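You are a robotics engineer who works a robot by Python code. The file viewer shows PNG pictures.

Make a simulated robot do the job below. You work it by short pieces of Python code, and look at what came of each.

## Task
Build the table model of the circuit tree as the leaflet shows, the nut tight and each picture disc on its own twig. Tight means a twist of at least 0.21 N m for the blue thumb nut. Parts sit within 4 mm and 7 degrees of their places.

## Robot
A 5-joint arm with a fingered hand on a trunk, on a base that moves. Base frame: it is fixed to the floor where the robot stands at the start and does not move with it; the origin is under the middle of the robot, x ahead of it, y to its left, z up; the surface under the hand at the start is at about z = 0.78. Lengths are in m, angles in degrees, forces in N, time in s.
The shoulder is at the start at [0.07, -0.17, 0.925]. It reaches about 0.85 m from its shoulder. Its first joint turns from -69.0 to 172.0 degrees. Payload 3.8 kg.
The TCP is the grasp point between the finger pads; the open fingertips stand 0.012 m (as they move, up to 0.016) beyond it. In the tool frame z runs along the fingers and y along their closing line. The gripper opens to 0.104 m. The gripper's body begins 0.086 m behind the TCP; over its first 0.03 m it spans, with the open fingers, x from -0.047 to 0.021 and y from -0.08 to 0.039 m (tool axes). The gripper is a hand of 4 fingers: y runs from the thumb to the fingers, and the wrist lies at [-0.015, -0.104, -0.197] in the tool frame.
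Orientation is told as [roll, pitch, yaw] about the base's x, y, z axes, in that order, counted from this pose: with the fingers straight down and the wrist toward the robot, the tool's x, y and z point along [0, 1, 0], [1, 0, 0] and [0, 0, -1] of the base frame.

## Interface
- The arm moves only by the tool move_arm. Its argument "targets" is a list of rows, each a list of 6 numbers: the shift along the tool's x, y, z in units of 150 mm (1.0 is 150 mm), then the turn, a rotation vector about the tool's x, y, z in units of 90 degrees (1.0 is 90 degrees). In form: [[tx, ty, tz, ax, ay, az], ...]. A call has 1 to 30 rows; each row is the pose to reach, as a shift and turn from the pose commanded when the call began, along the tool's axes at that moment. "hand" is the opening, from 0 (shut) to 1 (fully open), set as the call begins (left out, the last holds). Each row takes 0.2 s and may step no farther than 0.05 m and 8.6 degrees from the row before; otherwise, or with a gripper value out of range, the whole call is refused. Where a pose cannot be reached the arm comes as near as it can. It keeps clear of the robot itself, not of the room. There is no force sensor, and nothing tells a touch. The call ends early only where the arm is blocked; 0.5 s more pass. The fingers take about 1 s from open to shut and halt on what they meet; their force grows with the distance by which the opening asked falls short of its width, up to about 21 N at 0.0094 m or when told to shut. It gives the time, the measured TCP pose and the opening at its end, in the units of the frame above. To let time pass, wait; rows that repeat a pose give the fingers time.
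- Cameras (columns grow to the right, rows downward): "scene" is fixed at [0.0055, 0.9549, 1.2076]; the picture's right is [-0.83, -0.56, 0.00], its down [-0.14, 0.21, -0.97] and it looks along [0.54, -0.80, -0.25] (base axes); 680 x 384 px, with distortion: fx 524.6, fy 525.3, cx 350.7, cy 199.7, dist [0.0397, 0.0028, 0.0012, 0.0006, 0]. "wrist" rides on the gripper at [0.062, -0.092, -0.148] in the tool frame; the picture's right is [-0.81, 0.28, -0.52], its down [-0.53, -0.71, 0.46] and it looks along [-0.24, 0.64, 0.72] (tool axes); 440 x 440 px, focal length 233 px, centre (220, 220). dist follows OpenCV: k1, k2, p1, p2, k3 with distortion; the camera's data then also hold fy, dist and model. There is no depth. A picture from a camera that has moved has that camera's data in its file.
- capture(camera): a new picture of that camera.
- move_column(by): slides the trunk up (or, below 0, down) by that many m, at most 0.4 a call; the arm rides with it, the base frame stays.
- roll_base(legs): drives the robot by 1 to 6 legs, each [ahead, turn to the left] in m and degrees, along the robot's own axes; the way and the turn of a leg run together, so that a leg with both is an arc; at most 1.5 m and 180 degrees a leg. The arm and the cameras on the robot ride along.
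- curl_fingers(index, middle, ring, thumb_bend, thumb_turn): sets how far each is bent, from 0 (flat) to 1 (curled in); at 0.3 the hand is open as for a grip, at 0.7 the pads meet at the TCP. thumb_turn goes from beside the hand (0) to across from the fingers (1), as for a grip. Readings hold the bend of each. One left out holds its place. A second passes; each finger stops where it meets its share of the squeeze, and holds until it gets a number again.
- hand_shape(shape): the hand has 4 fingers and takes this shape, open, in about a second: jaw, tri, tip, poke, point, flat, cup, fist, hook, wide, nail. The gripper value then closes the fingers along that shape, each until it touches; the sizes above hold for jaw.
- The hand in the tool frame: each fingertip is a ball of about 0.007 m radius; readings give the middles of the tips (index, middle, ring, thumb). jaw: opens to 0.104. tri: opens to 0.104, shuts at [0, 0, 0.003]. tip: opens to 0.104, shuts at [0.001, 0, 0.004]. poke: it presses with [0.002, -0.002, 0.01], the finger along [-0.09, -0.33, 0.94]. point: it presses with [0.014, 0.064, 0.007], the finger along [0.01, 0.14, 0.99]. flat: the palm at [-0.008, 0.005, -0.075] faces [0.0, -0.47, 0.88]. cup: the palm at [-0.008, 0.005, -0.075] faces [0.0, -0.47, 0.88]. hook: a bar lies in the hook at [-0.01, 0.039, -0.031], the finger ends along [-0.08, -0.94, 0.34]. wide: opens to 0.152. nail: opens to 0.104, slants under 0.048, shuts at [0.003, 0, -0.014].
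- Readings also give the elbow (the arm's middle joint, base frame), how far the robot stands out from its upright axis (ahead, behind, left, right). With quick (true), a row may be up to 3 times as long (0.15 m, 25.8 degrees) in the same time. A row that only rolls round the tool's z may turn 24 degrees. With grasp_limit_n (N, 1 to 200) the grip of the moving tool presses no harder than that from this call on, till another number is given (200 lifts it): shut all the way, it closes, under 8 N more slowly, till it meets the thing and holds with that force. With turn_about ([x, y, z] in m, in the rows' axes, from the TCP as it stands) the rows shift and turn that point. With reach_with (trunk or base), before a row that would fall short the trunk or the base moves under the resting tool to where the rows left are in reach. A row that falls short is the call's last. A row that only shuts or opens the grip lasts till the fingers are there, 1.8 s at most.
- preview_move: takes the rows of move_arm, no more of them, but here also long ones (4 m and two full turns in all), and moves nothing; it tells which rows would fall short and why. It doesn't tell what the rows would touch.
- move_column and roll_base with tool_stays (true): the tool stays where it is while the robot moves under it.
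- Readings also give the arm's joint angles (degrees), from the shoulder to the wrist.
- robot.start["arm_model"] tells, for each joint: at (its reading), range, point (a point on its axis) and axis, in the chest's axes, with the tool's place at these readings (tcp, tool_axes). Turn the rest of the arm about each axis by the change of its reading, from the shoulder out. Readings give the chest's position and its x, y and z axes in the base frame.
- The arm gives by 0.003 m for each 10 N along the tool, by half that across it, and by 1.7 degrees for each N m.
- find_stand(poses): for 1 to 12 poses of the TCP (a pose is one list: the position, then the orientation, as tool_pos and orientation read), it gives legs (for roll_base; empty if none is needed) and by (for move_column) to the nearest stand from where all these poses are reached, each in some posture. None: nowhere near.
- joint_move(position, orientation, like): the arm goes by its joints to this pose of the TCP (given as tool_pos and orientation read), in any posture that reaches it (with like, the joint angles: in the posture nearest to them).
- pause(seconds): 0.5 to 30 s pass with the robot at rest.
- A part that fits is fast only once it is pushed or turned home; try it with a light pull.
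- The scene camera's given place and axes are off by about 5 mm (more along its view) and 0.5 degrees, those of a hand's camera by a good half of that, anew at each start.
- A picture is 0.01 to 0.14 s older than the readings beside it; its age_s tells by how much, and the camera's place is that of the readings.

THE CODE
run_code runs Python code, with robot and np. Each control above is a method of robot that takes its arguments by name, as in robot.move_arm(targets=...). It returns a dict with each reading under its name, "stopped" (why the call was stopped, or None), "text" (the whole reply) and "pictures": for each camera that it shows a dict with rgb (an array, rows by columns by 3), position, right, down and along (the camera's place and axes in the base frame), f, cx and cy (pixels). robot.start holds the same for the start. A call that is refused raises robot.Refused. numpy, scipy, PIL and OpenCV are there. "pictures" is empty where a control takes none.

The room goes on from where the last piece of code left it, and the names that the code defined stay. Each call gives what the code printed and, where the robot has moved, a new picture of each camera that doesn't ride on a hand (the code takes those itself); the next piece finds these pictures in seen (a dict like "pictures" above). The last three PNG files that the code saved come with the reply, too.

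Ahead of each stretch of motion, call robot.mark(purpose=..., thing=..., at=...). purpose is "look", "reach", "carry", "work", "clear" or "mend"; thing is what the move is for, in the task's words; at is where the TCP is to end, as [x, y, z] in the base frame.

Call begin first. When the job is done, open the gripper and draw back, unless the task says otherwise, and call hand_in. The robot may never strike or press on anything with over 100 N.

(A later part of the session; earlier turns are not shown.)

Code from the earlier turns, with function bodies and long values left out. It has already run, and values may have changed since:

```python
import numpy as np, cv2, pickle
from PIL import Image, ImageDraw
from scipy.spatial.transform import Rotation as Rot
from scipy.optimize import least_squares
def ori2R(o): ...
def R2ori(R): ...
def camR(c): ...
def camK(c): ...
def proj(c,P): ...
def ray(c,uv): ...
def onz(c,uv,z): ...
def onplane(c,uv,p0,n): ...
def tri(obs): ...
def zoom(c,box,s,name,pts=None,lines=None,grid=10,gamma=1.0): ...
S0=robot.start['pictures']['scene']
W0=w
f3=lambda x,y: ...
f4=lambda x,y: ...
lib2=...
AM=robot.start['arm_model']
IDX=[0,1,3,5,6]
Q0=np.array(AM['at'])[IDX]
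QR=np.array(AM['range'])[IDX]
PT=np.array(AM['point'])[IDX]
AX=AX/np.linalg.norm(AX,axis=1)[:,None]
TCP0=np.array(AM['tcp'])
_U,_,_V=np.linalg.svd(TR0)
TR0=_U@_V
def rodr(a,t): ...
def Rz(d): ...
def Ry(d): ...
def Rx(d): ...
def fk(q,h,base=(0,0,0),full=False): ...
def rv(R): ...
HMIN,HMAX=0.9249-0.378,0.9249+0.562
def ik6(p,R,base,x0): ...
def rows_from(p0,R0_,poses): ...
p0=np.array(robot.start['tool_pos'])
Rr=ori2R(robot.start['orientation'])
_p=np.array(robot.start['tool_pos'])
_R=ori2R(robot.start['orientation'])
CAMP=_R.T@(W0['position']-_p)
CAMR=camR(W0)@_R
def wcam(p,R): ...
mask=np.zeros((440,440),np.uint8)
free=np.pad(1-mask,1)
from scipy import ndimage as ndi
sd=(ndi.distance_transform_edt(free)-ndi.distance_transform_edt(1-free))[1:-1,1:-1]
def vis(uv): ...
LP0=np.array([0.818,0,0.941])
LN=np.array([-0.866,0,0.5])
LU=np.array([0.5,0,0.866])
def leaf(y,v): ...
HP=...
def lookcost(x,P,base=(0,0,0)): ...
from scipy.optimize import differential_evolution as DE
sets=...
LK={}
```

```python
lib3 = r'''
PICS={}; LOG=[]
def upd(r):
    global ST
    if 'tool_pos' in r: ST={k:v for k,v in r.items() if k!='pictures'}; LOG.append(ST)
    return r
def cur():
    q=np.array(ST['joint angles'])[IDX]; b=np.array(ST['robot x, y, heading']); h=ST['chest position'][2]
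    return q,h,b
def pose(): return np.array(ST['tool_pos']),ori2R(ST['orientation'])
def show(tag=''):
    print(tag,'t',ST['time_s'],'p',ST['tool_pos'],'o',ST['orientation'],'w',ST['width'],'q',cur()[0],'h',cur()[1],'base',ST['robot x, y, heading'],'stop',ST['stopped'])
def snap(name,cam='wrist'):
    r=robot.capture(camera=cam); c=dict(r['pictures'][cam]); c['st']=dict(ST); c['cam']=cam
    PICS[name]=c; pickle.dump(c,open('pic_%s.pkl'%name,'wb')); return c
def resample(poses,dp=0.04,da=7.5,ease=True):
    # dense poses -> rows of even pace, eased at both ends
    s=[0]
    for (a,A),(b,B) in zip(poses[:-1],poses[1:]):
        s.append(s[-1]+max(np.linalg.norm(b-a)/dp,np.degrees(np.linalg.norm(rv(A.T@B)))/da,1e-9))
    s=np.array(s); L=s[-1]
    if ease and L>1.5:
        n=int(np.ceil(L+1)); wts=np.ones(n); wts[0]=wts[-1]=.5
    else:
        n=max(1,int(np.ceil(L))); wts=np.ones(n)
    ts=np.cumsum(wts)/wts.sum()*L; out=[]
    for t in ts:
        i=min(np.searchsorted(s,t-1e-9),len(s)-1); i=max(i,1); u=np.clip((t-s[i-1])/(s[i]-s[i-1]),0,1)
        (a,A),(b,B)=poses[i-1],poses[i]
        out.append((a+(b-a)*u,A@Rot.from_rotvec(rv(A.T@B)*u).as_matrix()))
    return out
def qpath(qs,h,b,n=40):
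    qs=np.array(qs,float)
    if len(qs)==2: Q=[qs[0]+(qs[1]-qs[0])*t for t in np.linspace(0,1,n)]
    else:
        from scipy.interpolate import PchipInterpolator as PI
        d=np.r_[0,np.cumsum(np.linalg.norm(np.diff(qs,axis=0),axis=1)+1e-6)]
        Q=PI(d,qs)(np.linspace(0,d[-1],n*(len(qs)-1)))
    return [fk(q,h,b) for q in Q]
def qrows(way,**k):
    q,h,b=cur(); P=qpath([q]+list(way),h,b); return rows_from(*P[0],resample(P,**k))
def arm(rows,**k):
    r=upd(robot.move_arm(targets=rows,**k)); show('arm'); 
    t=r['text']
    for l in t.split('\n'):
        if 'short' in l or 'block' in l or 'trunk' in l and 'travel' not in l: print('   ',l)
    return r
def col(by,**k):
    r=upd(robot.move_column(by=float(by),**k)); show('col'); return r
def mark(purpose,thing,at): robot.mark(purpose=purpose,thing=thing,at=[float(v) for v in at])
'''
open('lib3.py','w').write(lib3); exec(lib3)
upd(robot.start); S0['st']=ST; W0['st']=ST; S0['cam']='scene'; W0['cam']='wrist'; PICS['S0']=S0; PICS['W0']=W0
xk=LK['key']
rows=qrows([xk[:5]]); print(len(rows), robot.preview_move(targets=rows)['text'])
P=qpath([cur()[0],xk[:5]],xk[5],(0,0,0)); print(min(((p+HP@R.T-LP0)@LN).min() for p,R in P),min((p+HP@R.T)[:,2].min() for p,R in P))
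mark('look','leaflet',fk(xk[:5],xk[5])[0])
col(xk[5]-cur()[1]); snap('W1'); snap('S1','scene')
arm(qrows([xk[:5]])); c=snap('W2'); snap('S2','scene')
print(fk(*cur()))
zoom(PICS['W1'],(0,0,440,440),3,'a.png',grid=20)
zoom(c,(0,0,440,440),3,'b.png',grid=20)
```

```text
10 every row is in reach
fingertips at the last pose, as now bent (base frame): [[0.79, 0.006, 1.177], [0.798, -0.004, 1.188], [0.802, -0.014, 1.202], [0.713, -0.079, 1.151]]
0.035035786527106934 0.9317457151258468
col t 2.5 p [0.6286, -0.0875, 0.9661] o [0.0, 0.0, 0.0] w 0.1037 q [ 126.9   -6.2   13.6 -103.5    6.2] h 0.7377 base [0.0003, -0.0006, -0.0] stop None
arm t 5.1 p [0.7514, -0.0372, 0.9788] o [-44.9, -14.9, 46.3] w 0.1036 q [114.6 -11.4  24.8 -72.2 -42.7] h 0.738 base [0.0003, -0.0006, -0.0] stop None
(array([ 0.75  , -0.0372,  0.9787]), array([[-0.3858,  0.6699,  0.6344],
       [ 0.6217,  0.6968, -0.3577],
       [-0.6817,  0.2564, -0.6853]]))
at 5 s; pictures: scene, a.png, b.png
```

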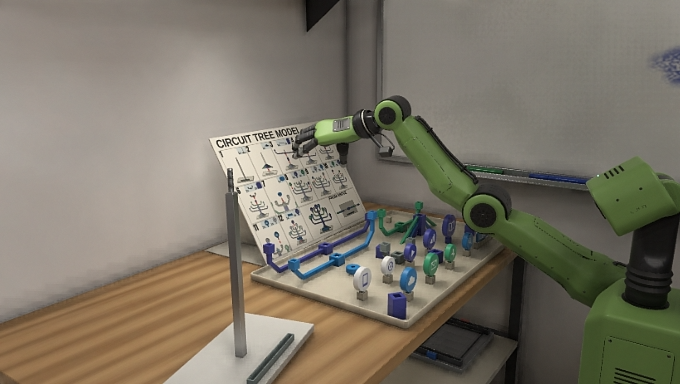

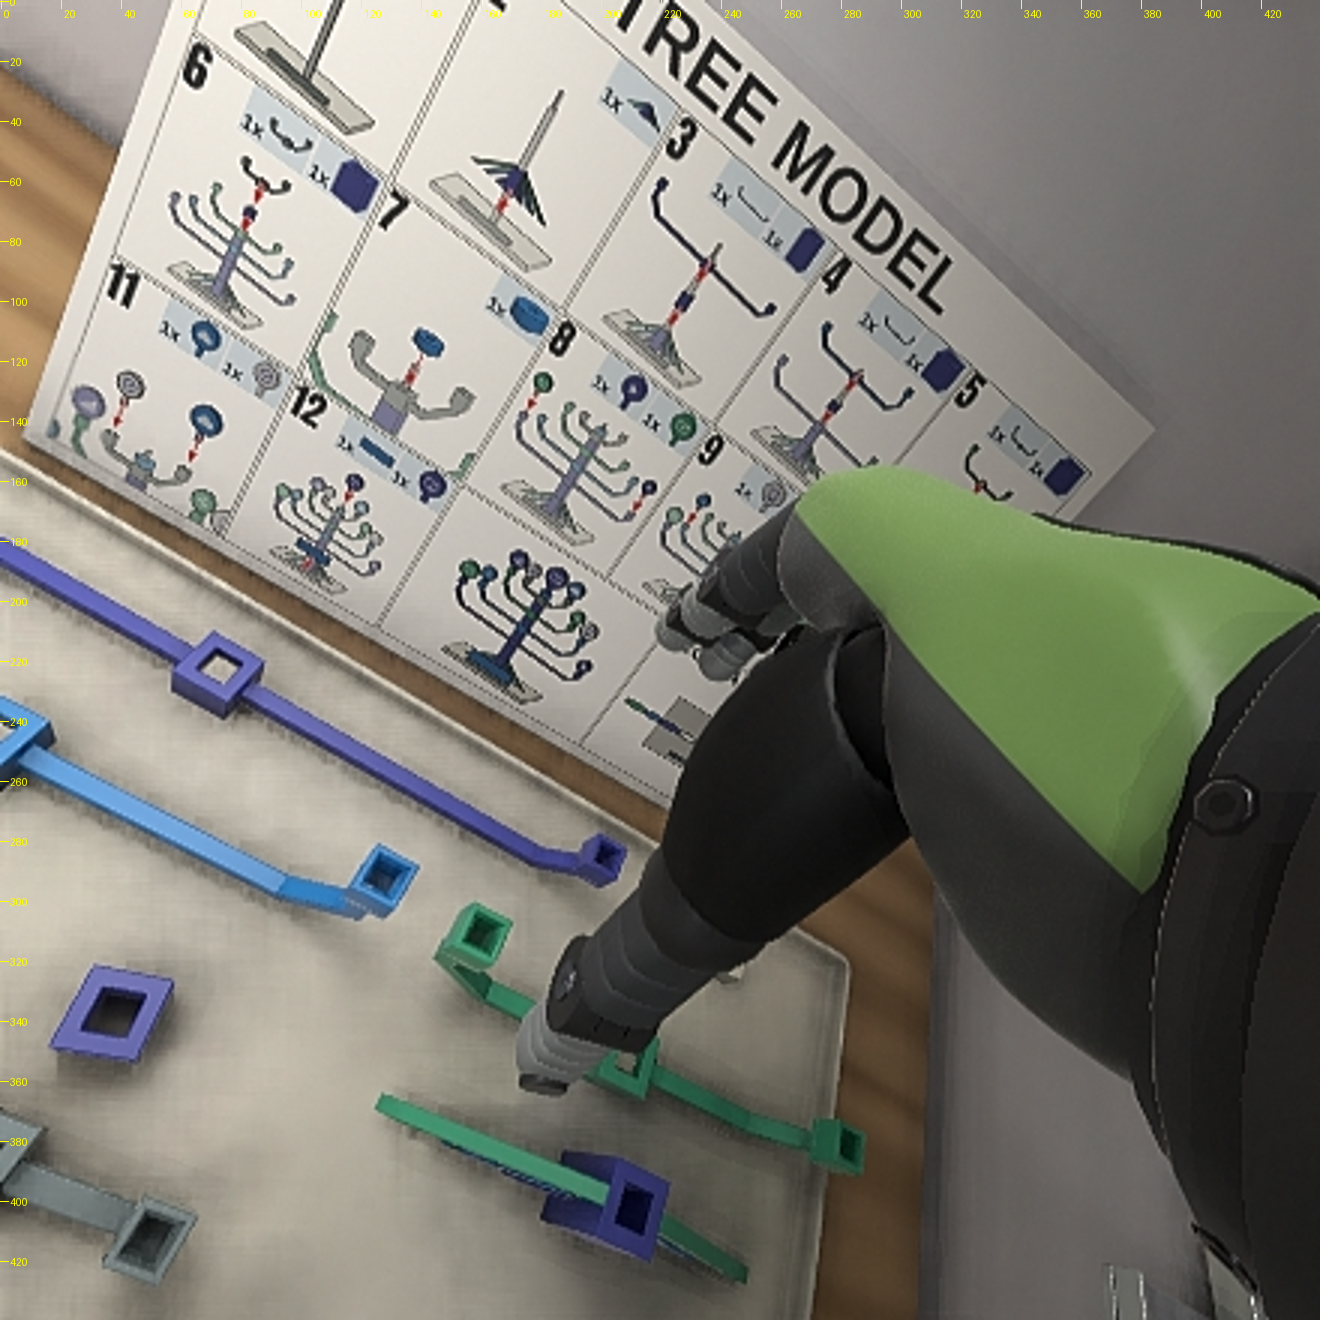

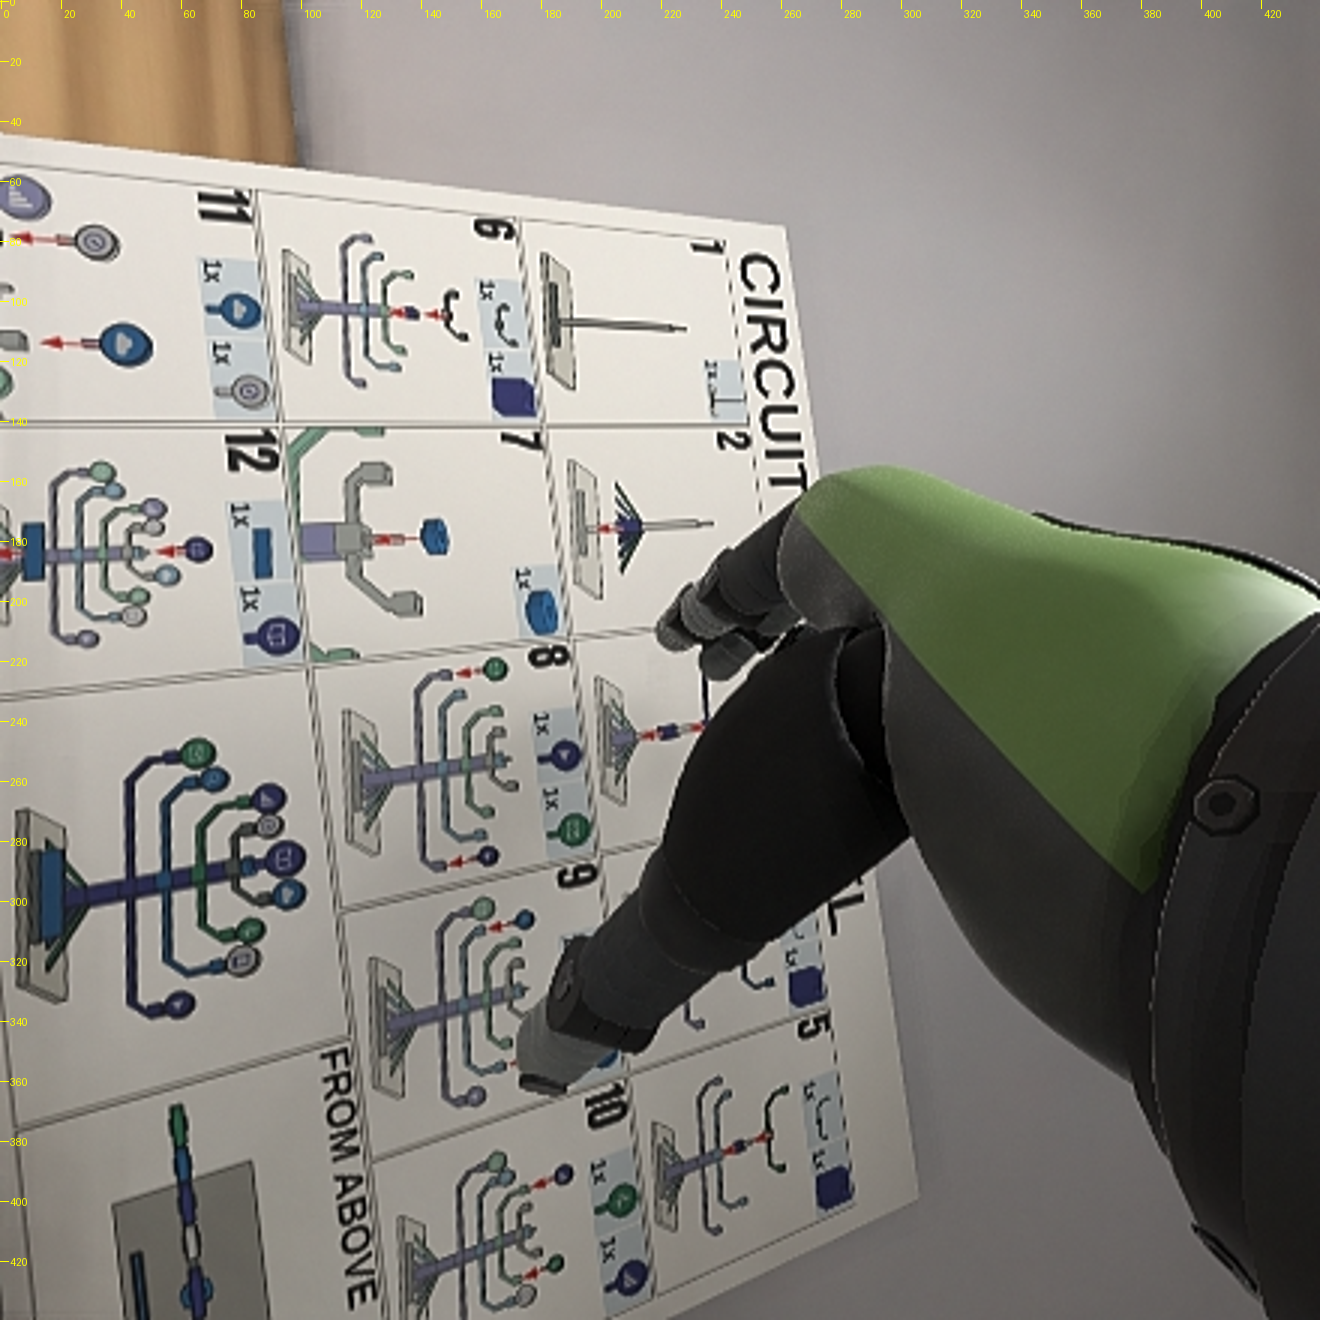

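```python
def rect(c,p0,eu,ev,ur,vr,s):
    # picture of the plane p0+u*eu+v*ev, u to the right, v upward, s px per mm
    U,V=np.meshgrid(np.arange(ur[0],ur[1],.001/s),np.arange(vr[1],vr[0],-.001/s))
    P=np.array(p0)+U[...,None]*np.array(eu)+V[...,None]*np.array(ev)
    uv=proj(c,P.reshape(-1,3)).reshape(*U.shape,2).astype(np.float32)
    return cv2.remap(c['rgb'],uv[...,0],uv[...,1],cv2.INTER_LANCZOS4)
def gam(a,g): return (255*(a/255.)**g).astype(np.uint8)
c=PICS['W2']
Image.fromarray(gam(rect(c,LP0,[0,-1,0],LU,(-.025,.075),(-.175,-.08),14),.6)).save('a.png')
Image.fromarray(gam(rect(c,LP0,[0,-1,0],LU,(-.19,.0),(-.17,.02),8),.9)).save('b.png')
Image.fromarray(gam(rect(c,LP0,[0,-1,0],LU,(-.03,.24),(-.17,.11),6),.7)).save('c.png')
```

```text
at 5 s; pictures: a.png, b.png, c.png
```

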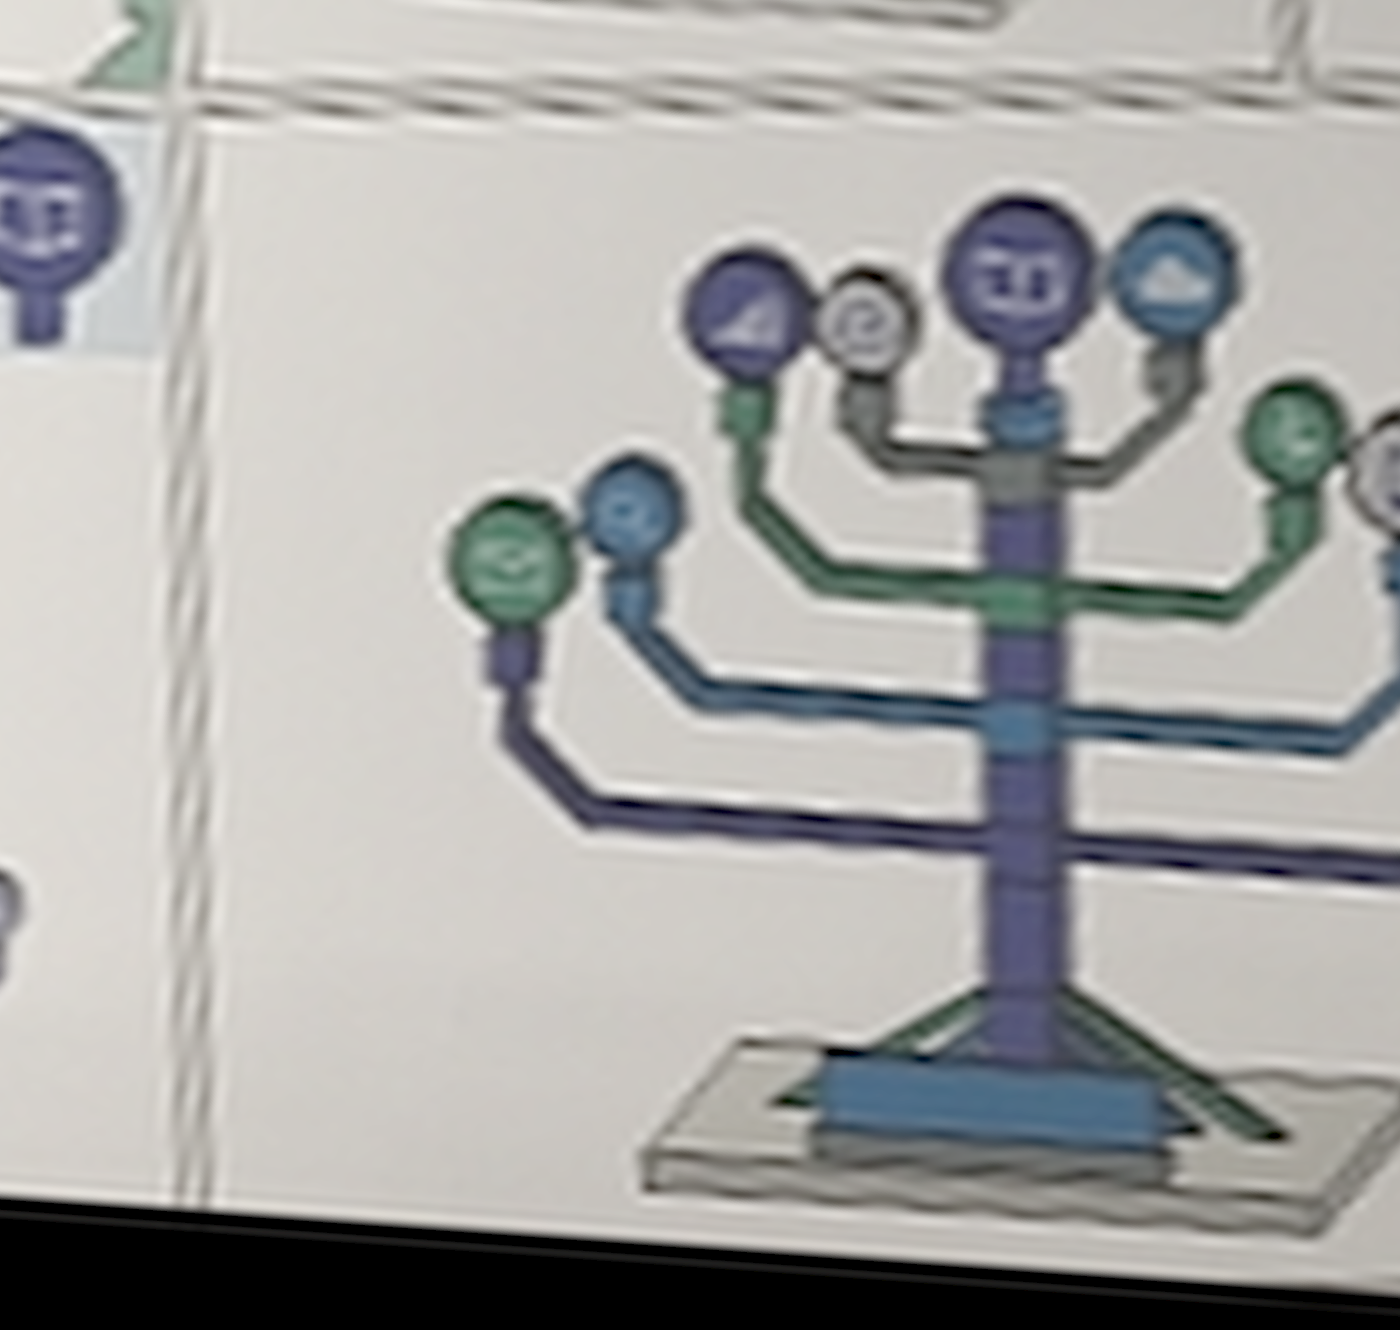

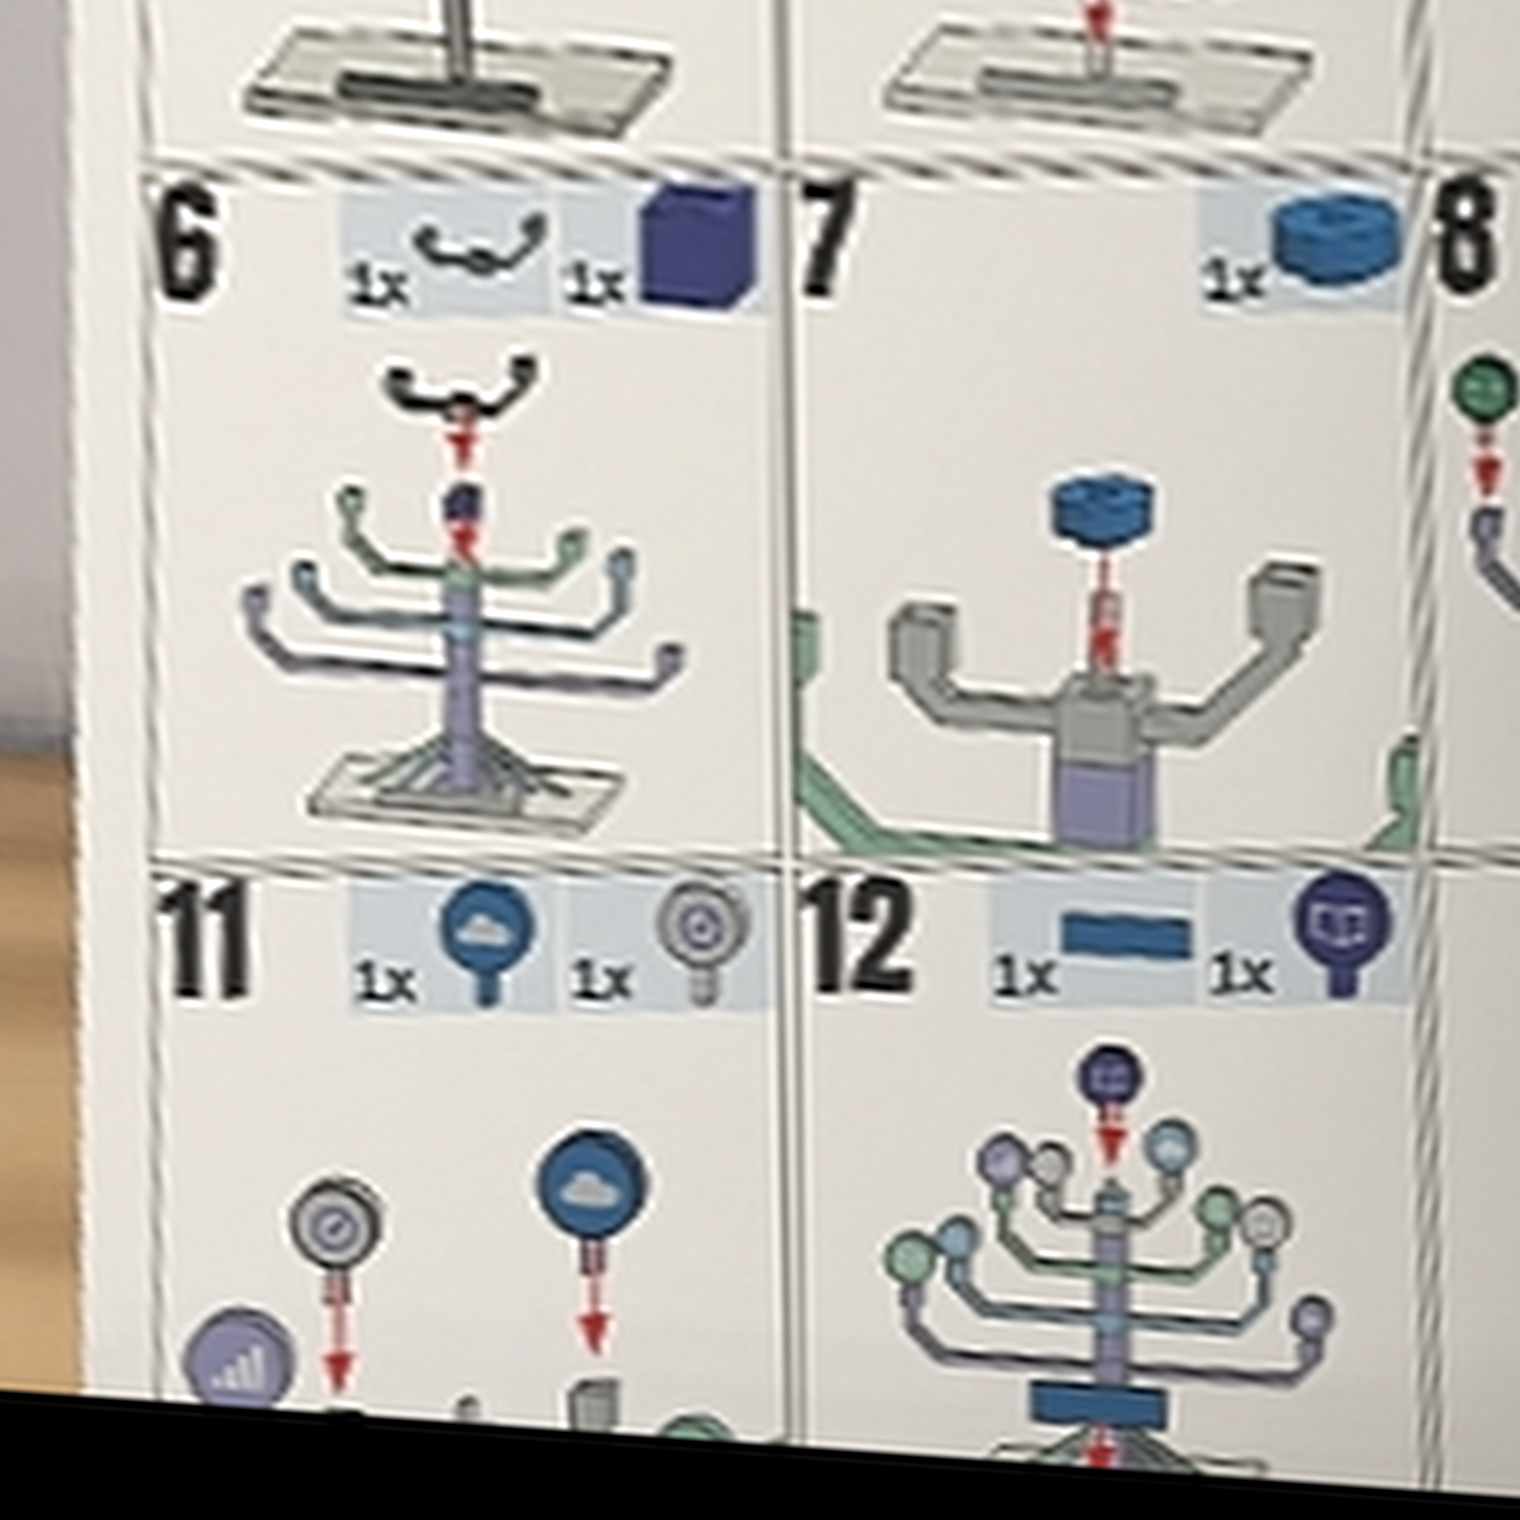

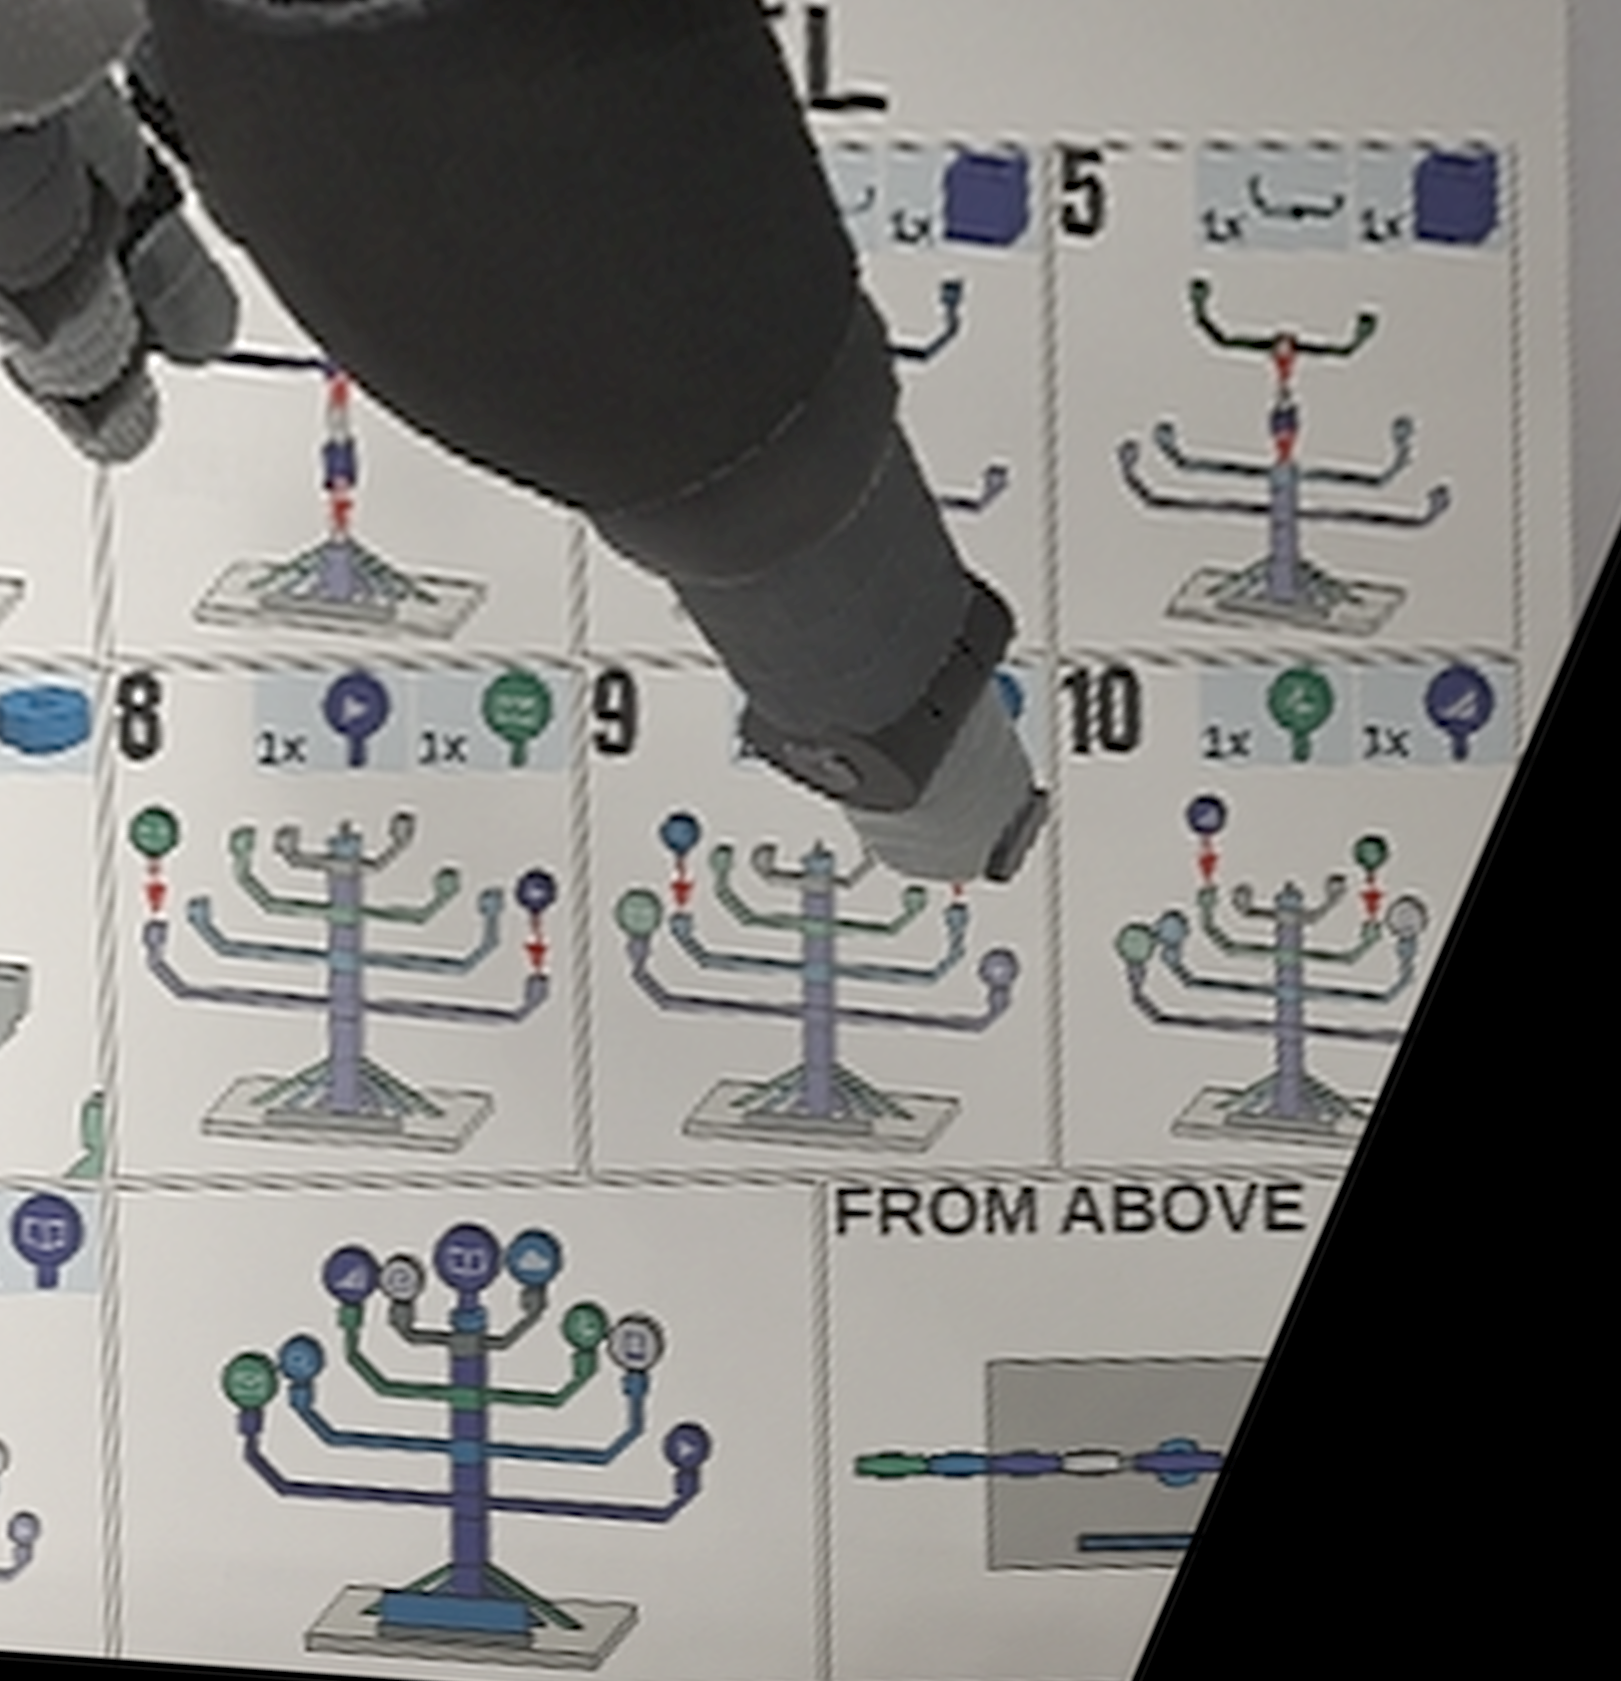

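```python
def rectm(c,s=2.5,ur=(-.21,.26),vr=(-.2,.14)):
    U,V=np.meshgrid(np.arange(ur[0],ur[1],.001/s),np.arange(vr[1],vr[0],-.001/s))
    P=LP0+U[...,None]*np.array([0,-1.,0])+V[...,None]*LU
    uv=proj(c,P.reshape(-1,3)).reshape(*U.shape,2).astype(np.float32)
    g=cv2.cvtColor(c['rgb'],cv2.COLOR_RGB2GRAY).astype(np.float32)
    m=cv2.erode(1-mask,np.ones((7,7),np.uint8)) if c['cam']=='wrist' else np.ones(g.shape,np.uint8)
    return cv2.remap(np.log(g+10),uv[...,0],uv[...,1],cv2.INTER_CUBIC),cv2.remap(m,uv[...,0],uv[...,1],cv2.INTER_NEAREST),uv
RM={k:rectm(PICS[k]) for k in ['W0','W1','W2','S0']}
bl={'W0':1.5,'W1':2,'W2':2.5,'S0':1}
G={k:cv2.GaussianBlur(v[0],(0,0),bl[k]) for k,v in RM.items()}
tracks=[]
ref='W1'
g=G[ref]; mm=cv2.erode(RM[ref][1],np.ones((51,51),np.uint8)); mm[:60]=0; mm[-90:]=0; mm[:,:85]=0; mm[:,-90:]=0
pts=cv2.goodFeaturesToTrack(g,120,0.03,35,mask=mm,blockSize=21)[:,0].astype(int)
H=24; SR=30
for x,y in pts:
    T=g[y-H:y+H+1,x-H:x+H+1]; tr={ref:RM[ref][2][y,x].astype(float)}
    for k in ['W0','W2','S0']:
        if y-H-SR<0 or x-H-SR<0: continue
        A=G[k][y-H-SR:y+H+SR+1,x-H-SR:x+H+SR+1]
        if A.shape!=(2*(H+SR)+1,)*2: continue
        r=cv2.matchTemplate(A,T,cv2.TM_CCOEFF_NORMED); j,i=np.unravel_index(r.argmax(),r.shape)
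        if r.max()<.85 or min(i,j)==0 or max(i,j)==2*SR: continue
        X,Y=x+i-SR,y+j-SR
        if RM[k][1][Y-H:Y+H+1,X-H:X+H+1].min()==0: continue
        dx=.5*(r[j,i-1]-r[j,i+1])/(r[j,i-1]-2*r[j,i]+r[j,i+1]); dy=.5*(r[j-1,i]-r[j+1,i])/(r[j-1,i]-2*r[j,i]+r[j+1,i])
        tr[k]=np.array([ndi.map_coordinates(RM[k][2][...,a],[[Y+dy],[X+dx]],order=1)[0] for a in (0,1)],float)
    if len(tr)>1: tracks.append(tr)
print(len(tracks),{k:sum(k in t for t in tracks) for k in RM})
def corr(c,d):
    # d: shift (m) and turn (deg) in the camera's own axes
    M=camR(c); o=dict(c); o['position']=np.array(c['position'])+M.T@d[:3]
    M2=Rot.from_rotvec(np.radians(d[3:6])).as_matrix().T@M; o['right'],o['down'],o['along']=M2; return o
def unpack(x):
    cams={k:corr(corr(PICS[k],x[:6]),x[15+6*i:21+6*i]) for i,k in enumerate(['W0','W1','W2'])}; cams['S0']=corr(S0,x[6:12])
    n=Rz(x[13])@Ry(x[14])@LN; return cams,LP0+LN*x[12],n
def res(x,out=False):
    cams,p0,n=unpack(x); r=[]
    P=np.array([onplane(cams['W1'],t['W1'],p0,n) for t in tracks])
    for k in ['W0','W2','S0']:
        ii=[i for i,t in enumerate(tracks) if k in t]
        e=proj(cams[k],P[ii])-np.array([tracks[i][k] for i in ii]); r.append(e.ravel()/.3)
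        if out: print(k,np.median(np.abs(e),0),e.std(0))
    pr=np.r_[[.002]*3,[.25]*3,.004,.004,.007,[.4]*3,.05,5,5,([.0005]*3+[.05]*3)*3]
    return np.concatenate(r+[x/pr])
s=least_squares(res,np.zeros(33),loss='soft_l1',x_scale=np.r_[[.002]*3,[.25]*3,.004,.004,.007,[.4]*3,.05,5,5,([.0005]*3+[.05]*3)*3]); res(s.x,True)
sig=np.sqrt(np.diag(np.linalg.inv(s.jac.T@s.jac)))
print(s.x[:6],sig[:6]); print(s.x[6:12],sig[6:12]); print(s.x[12:15],s.x[15:].reshape(3,6))
```

```text
118 {'W0': 112, 'W1': 118, 'W2': 81, 'S0': 96}
W0 [0.0355 0.0369] [0.0661 0.059 ]
W2 [0.1117 0.0586] [0.2207 0.2339]
S0 [0.0469 0.0532] [0.073  0.0757]
[ 0.0023  0.0004  0.005   0.0314 -0.0823  0.0796] [0.0019 0.0014 0.0026 0.1118 0.0969 0.1282]
[ 0.0028  0.0008  0.0008 -0.4868  0.1172  0.0879] [0.0036 0.0032 0.004  0.1395 0.1474 0.1255]
[-0.008   0.8016  0.1374] [[-0.     -0.0009 -0.0001  0.0265  0.0011  0.0154]
 [-0.0002  0.0006  0.0007 -0.0241 -0.0147  0.0017]
 [ 0.0004  0.0001 -0.0002 -0.0005  0.0101 -0.0139]]
at 5 s; pictures: none, as the robot has not moved
```

```python
DW=s.x[:6].copy(); DS=s.x[6:12].copy(); LEAFTR=tracks
def C(k):
    c=PICS[k]; return corr(c,DW if c['cam']=='wrist' else DS)
zoom(C('W1'),(110,350,260,440),9,'a.png',gamma=.7)
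im1=zoom(C('S0'),(210,160,260,215),14,None,grid=5,gamma=.7)
im2=zoom(C('S0'),(200,305,320,384),9,None,gamma=.9)
im=Image.new('RGB',(im1.width+im2.width,max(im1.height,im2.height))); im.paste(im1,(0,0)); im.paste(im2,(im1.width,0)); im.save('b.png')
zoom(C('W1'),(0,195,145,365),7,'c.png',gamma=.9)
```

```text
at 5 s; pictures: a.png, b.png, c.png
```

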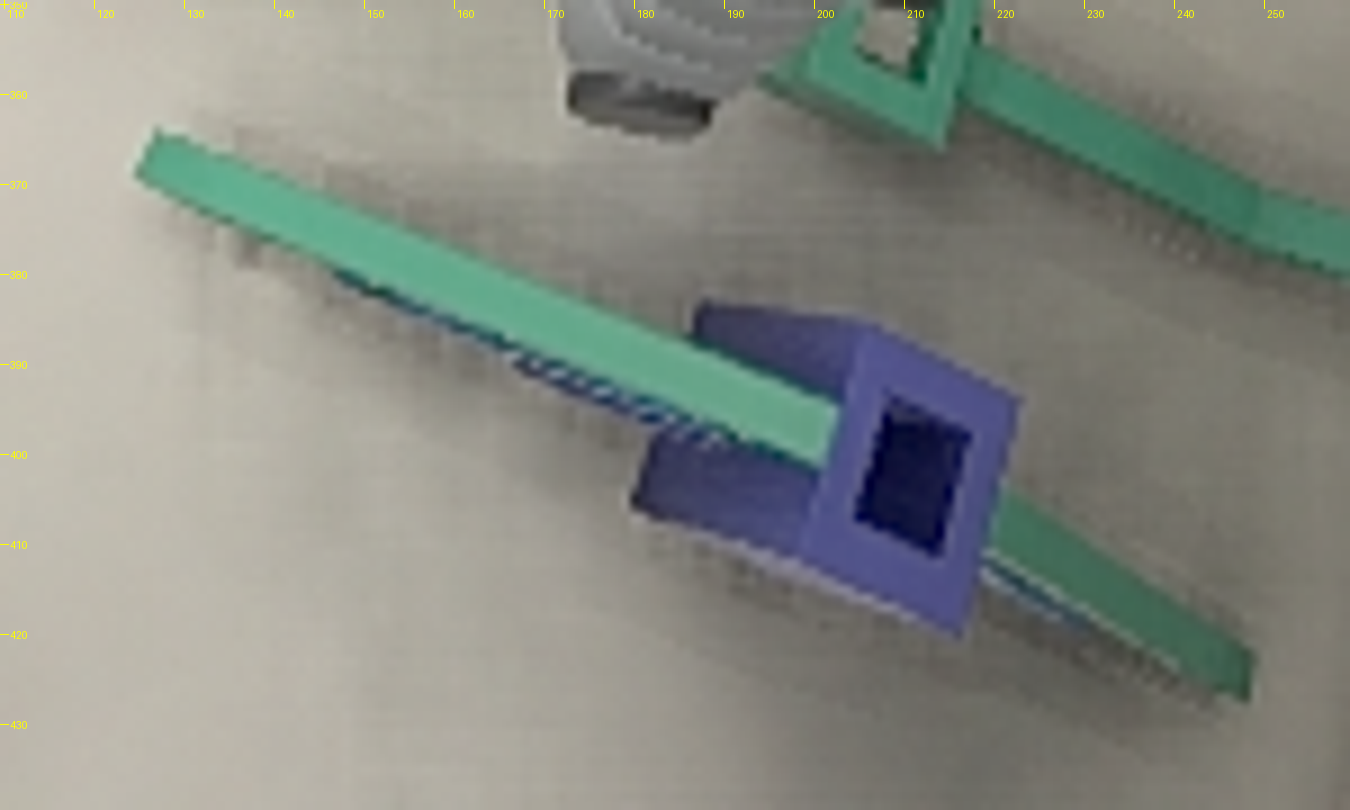

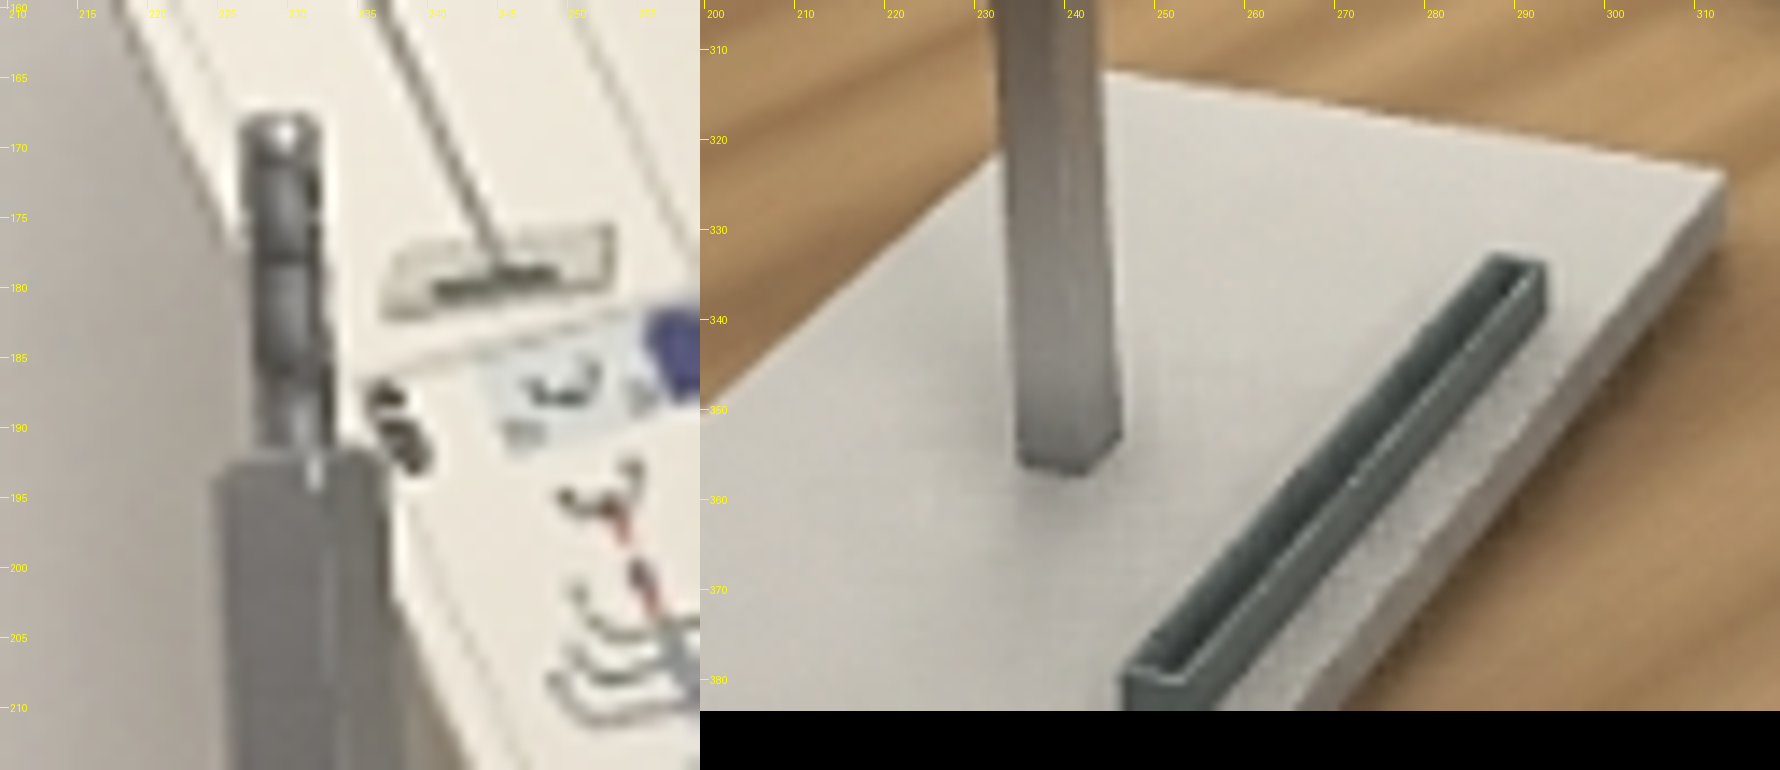

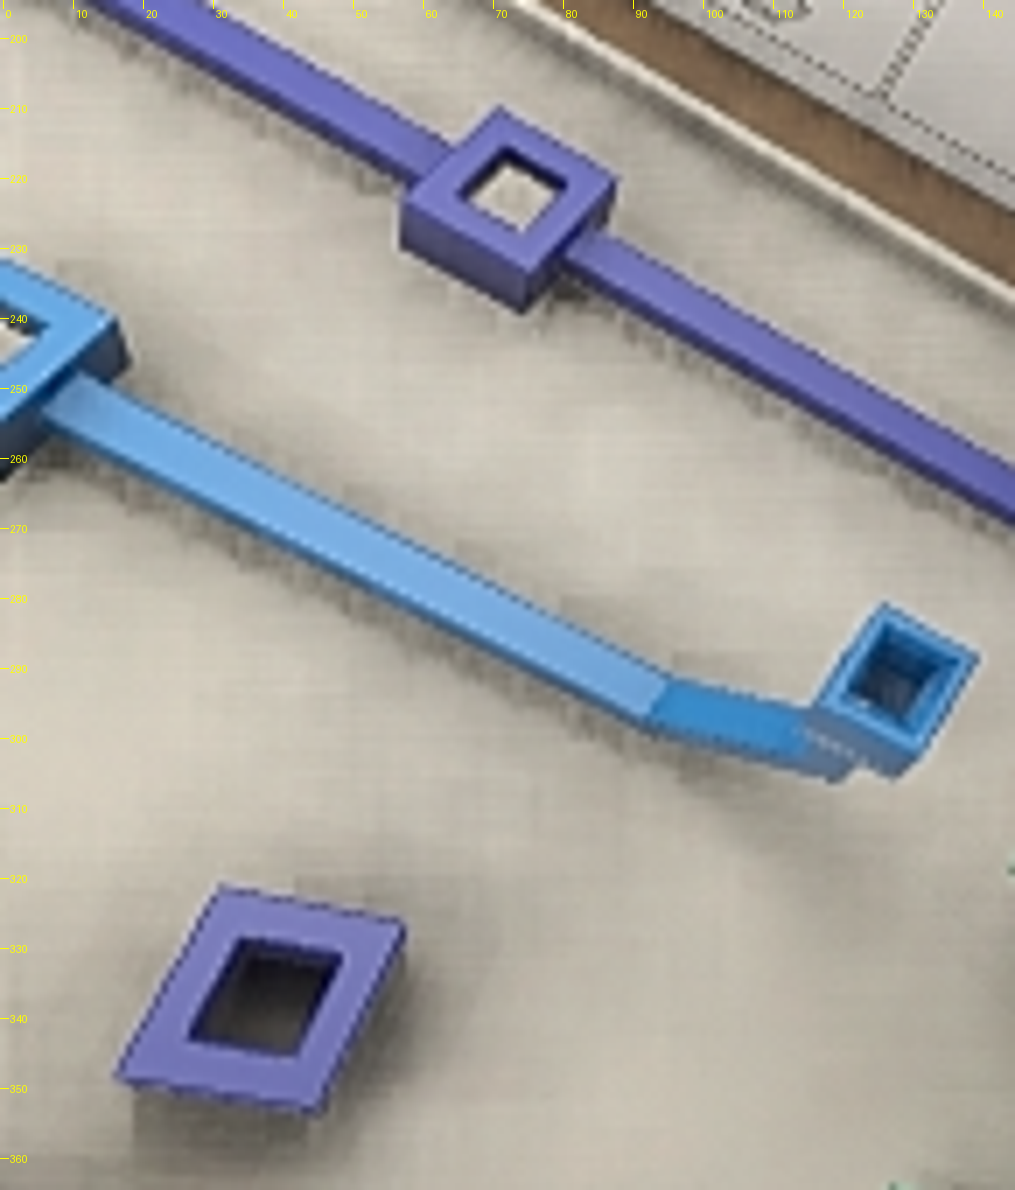

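```python
z9=lambda x,y,x0,y0,s:(x0+x/s-.5,y0+y/s-.5)
A=C('W1'); B=C('S0'); W=C('W0')
for n,a,b in [('purple hub',f4(703,578),f3(202,803)),('blue hub',f4(749,622),f3(50,863)),('green hub',f4(1003,495),f3(486,1071)),('root top',f4(1078,459),f3(470,1171)),('blue R',f4(886,449),f3(305,960)),('green L',f4(927,440),f3(367,992)),('green R',f4(1075,409),f3(632,1134)),('gray hub',z9(520,567,340,190,9),f3(50,1137)),('gray R',z9(635,432,340,190,9),f3(156,1182)),('purple R',z9(268,210,340,190,9),f3(473,931))]:
    print(n,tri([(B,a),(W,b)]))
print('root top',[onz(A,z9(x,y,110,350,9),.846) for x,y in [(862,320),(1022,400),(965,638),(800,558),(887,393),(972,432),(942,558),(855,517)]])
print('root bot',[onz(A,z9(x,y,110,350,9),.786) for x,y in [(697,300),(630,508),(145,155)]],onz(A,z9(1250,675,110,350,9),.792))
print('phub',[onz(A,z9(x,y,0,195,7),.808) for x,y in [(500,105),(620,178),(522,278),(398,205),(505,146),(569,184),(521,233),(458,195)]])
print('spacer',[onz(A,z9(x,y,0,195,7),.815) for x,y in [(222,884),(408,922),(320,1114),(113,1077)]])
print('blue rod',onz(A,z9(660,695,0,195,7),.802),'purple rod',onz(A,f3(540,858),.802),'green',onz(A,f3(490,990),.802),onz(A,f3(750,1125),.802))
zp=.79
for n,xy in [('c1',(1725,175)),('c2',(1100,70)),('cb',(700,412)),('cf',(1290,710)),('foot',(1018,465)),('foot',(1082,478)),('foot',(1122,435))]: print(n,onz(B,z9(xy[0]-700,xy[1],200,305,9),zp))
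for n,xy in [('slot',(1492,253)),('slot',(1547,262)),('slot',(1122,668)),('slot',(1185,680))]: print(n,onz(B,z9(xy[0]-700,xy[1],200,305,9),.80))
pf=onz(B,z9(1070-700,450,200,305,9),zp); print(pf)
for xy in [(280,120),(295,460)]: print(onplane(B,z9(*xy,210,160,14),pf,[.73,-.68,0]))
for n,uv,z in [('purple L base',f4(519,688),.795),('blue L base',f4(614,712),.795)]: print(n,onz(B,uv,z))
print('purple L top',onplane(B,f4(476,578),[.672,0,0],[1,0,0]),'blue L top',onplane(B,f4(576,641),[.612,0,0],[1,0,0]),'gray L top',onplane(B,z9(405,477,340,190,9),[.495,0,0],[1,0,0]))
```

```text
purple hub (array([0.6753, 0.0489, 0.8027]), [[0.1, 0.0], [0.0, -0.1]])
blue hub (array([0.614 , 0.0898, 0.8021]), [[0.3, 0.1], [0.1, -0.5]])
green hub (array([ 0.6087, -0.1847,  0.8022]), [[0.3, 0.0], [-0.0, -0.4]])
root top (array([ 0.5582, -0.1878,  0.8338]), [[0.3, -0.0], [-0.0, -0.6]])
blue R (array([ 0.613 , -0.0496,  0.8647]), [[0.7, 0.1], [0.1, -1.2]])
green L (array([ 0.6101, -0.0875,  0.8618]), [[-0.2, -0.0], [-0.0, 0.3]])
green R (array([ 0.6049, -0.277 ,  0.839 ]), [[0.3, -0.0], [-0.1, -0.5]])
gray hub (array([0.5121, 0.0058, 0.8028]), [[0.6, 0.0], [0.2, -1.1]])
gray R (array([ 0.5101, -0.047 ,  0.8223]), [[0.2, -0.0], [0.1, -0.3]])
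purple R (array([ 0.6706, -0.1324,  0.8327]), [[-0.0, -0.0], [-0.0, 0.0]])
root top [array([ 0.5694, -0.169 ,  0.846 ]), array([ 0.5685, -0.1925,  0.846 ]), array([ 0.5458, -0.1921,  0.846 ]), array([ 0.547 , -0.1692,  0.846 ]), array([ 0.5639, -0.1746,  0.846 ]), array([ 0.5636, -0.1868,  0.846 ]), array([ 0.5517, -0.1868,  0.846 ]), array([ 0.5521, -0.1746,  0.846 ])]
root bot [array([ 0.5707, -0.1748,  0.786 ]), array([ 0.547 , -0.1746,  0.786 ]), array([ 0.5617, -0.0954,  0.786 ])] [ 0.5551 -0.2726  0.792 ]
phub [array([0.6866, 0.0598, 0.808 ]), array([0.6857, 0.0363, 0.808 ]), array([0.6606, 0.0373, 0.808 ]), array([0.6615, 0.0599, 0.808 ]), array([0.6802, 0.0543, 0.808 ]), array([0.6798, 0.0421, 0.808 ]), array([0.6676, 0.0424, 0.808 ]), array([0.6681, 0.0542, 0.808 ])]
spacer [array([0.5643, 0.0122, 0.815 ]), array([ 0.5687, -0.0104,  0.815 ]), array([ 0.5455, -0.0156,  0.815 ]), array([0.5413, 0.0078, 0.815 ])]
blue rod [ 0.6121 -0.0211  0.802 ] purple rod [ 0.6698 -0.1114  0.802 ] green [ 0.6098 -0.1143  0.802 ] [ 0.6061 -0.254   0.802 ]
c1 [0.4854 0.3402 0.79  ]
c2 [0.6094 0.3728 0.79  ]
cb [0.5778 0.4958 0.79  ]
cf [0.4402 0.5038 0.79  ]
foot [0.5222 0.4787 0.79  ]
foot [0.5108 0.4758 0.79  ]
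foot [0.5146 0.4631 0.79  ]
slot [0.4904 0.3985 0.8   ]
slot [0.4806 0.3957 0.8   ]
slot [0.4573 0.5204 0.8   ]
slot [0.4475 0.5175 0.8   ]
[0.5184 0.4709 0.79  ]
[0.5185 0.471  1.0672]
[0.5189 0.4714 1.034 ]
purple L base [0.6692 0.2137 0.795 ]
blue L base [0.6104 0.211  0.795 ]
purple L top [0.672  0.2385 0.8603] blue L top [0.612  0.236  0.8398] gray L top [0.495  0.0945 0.8554]
at 5 s; pictures: none, as the robot has not moved
```

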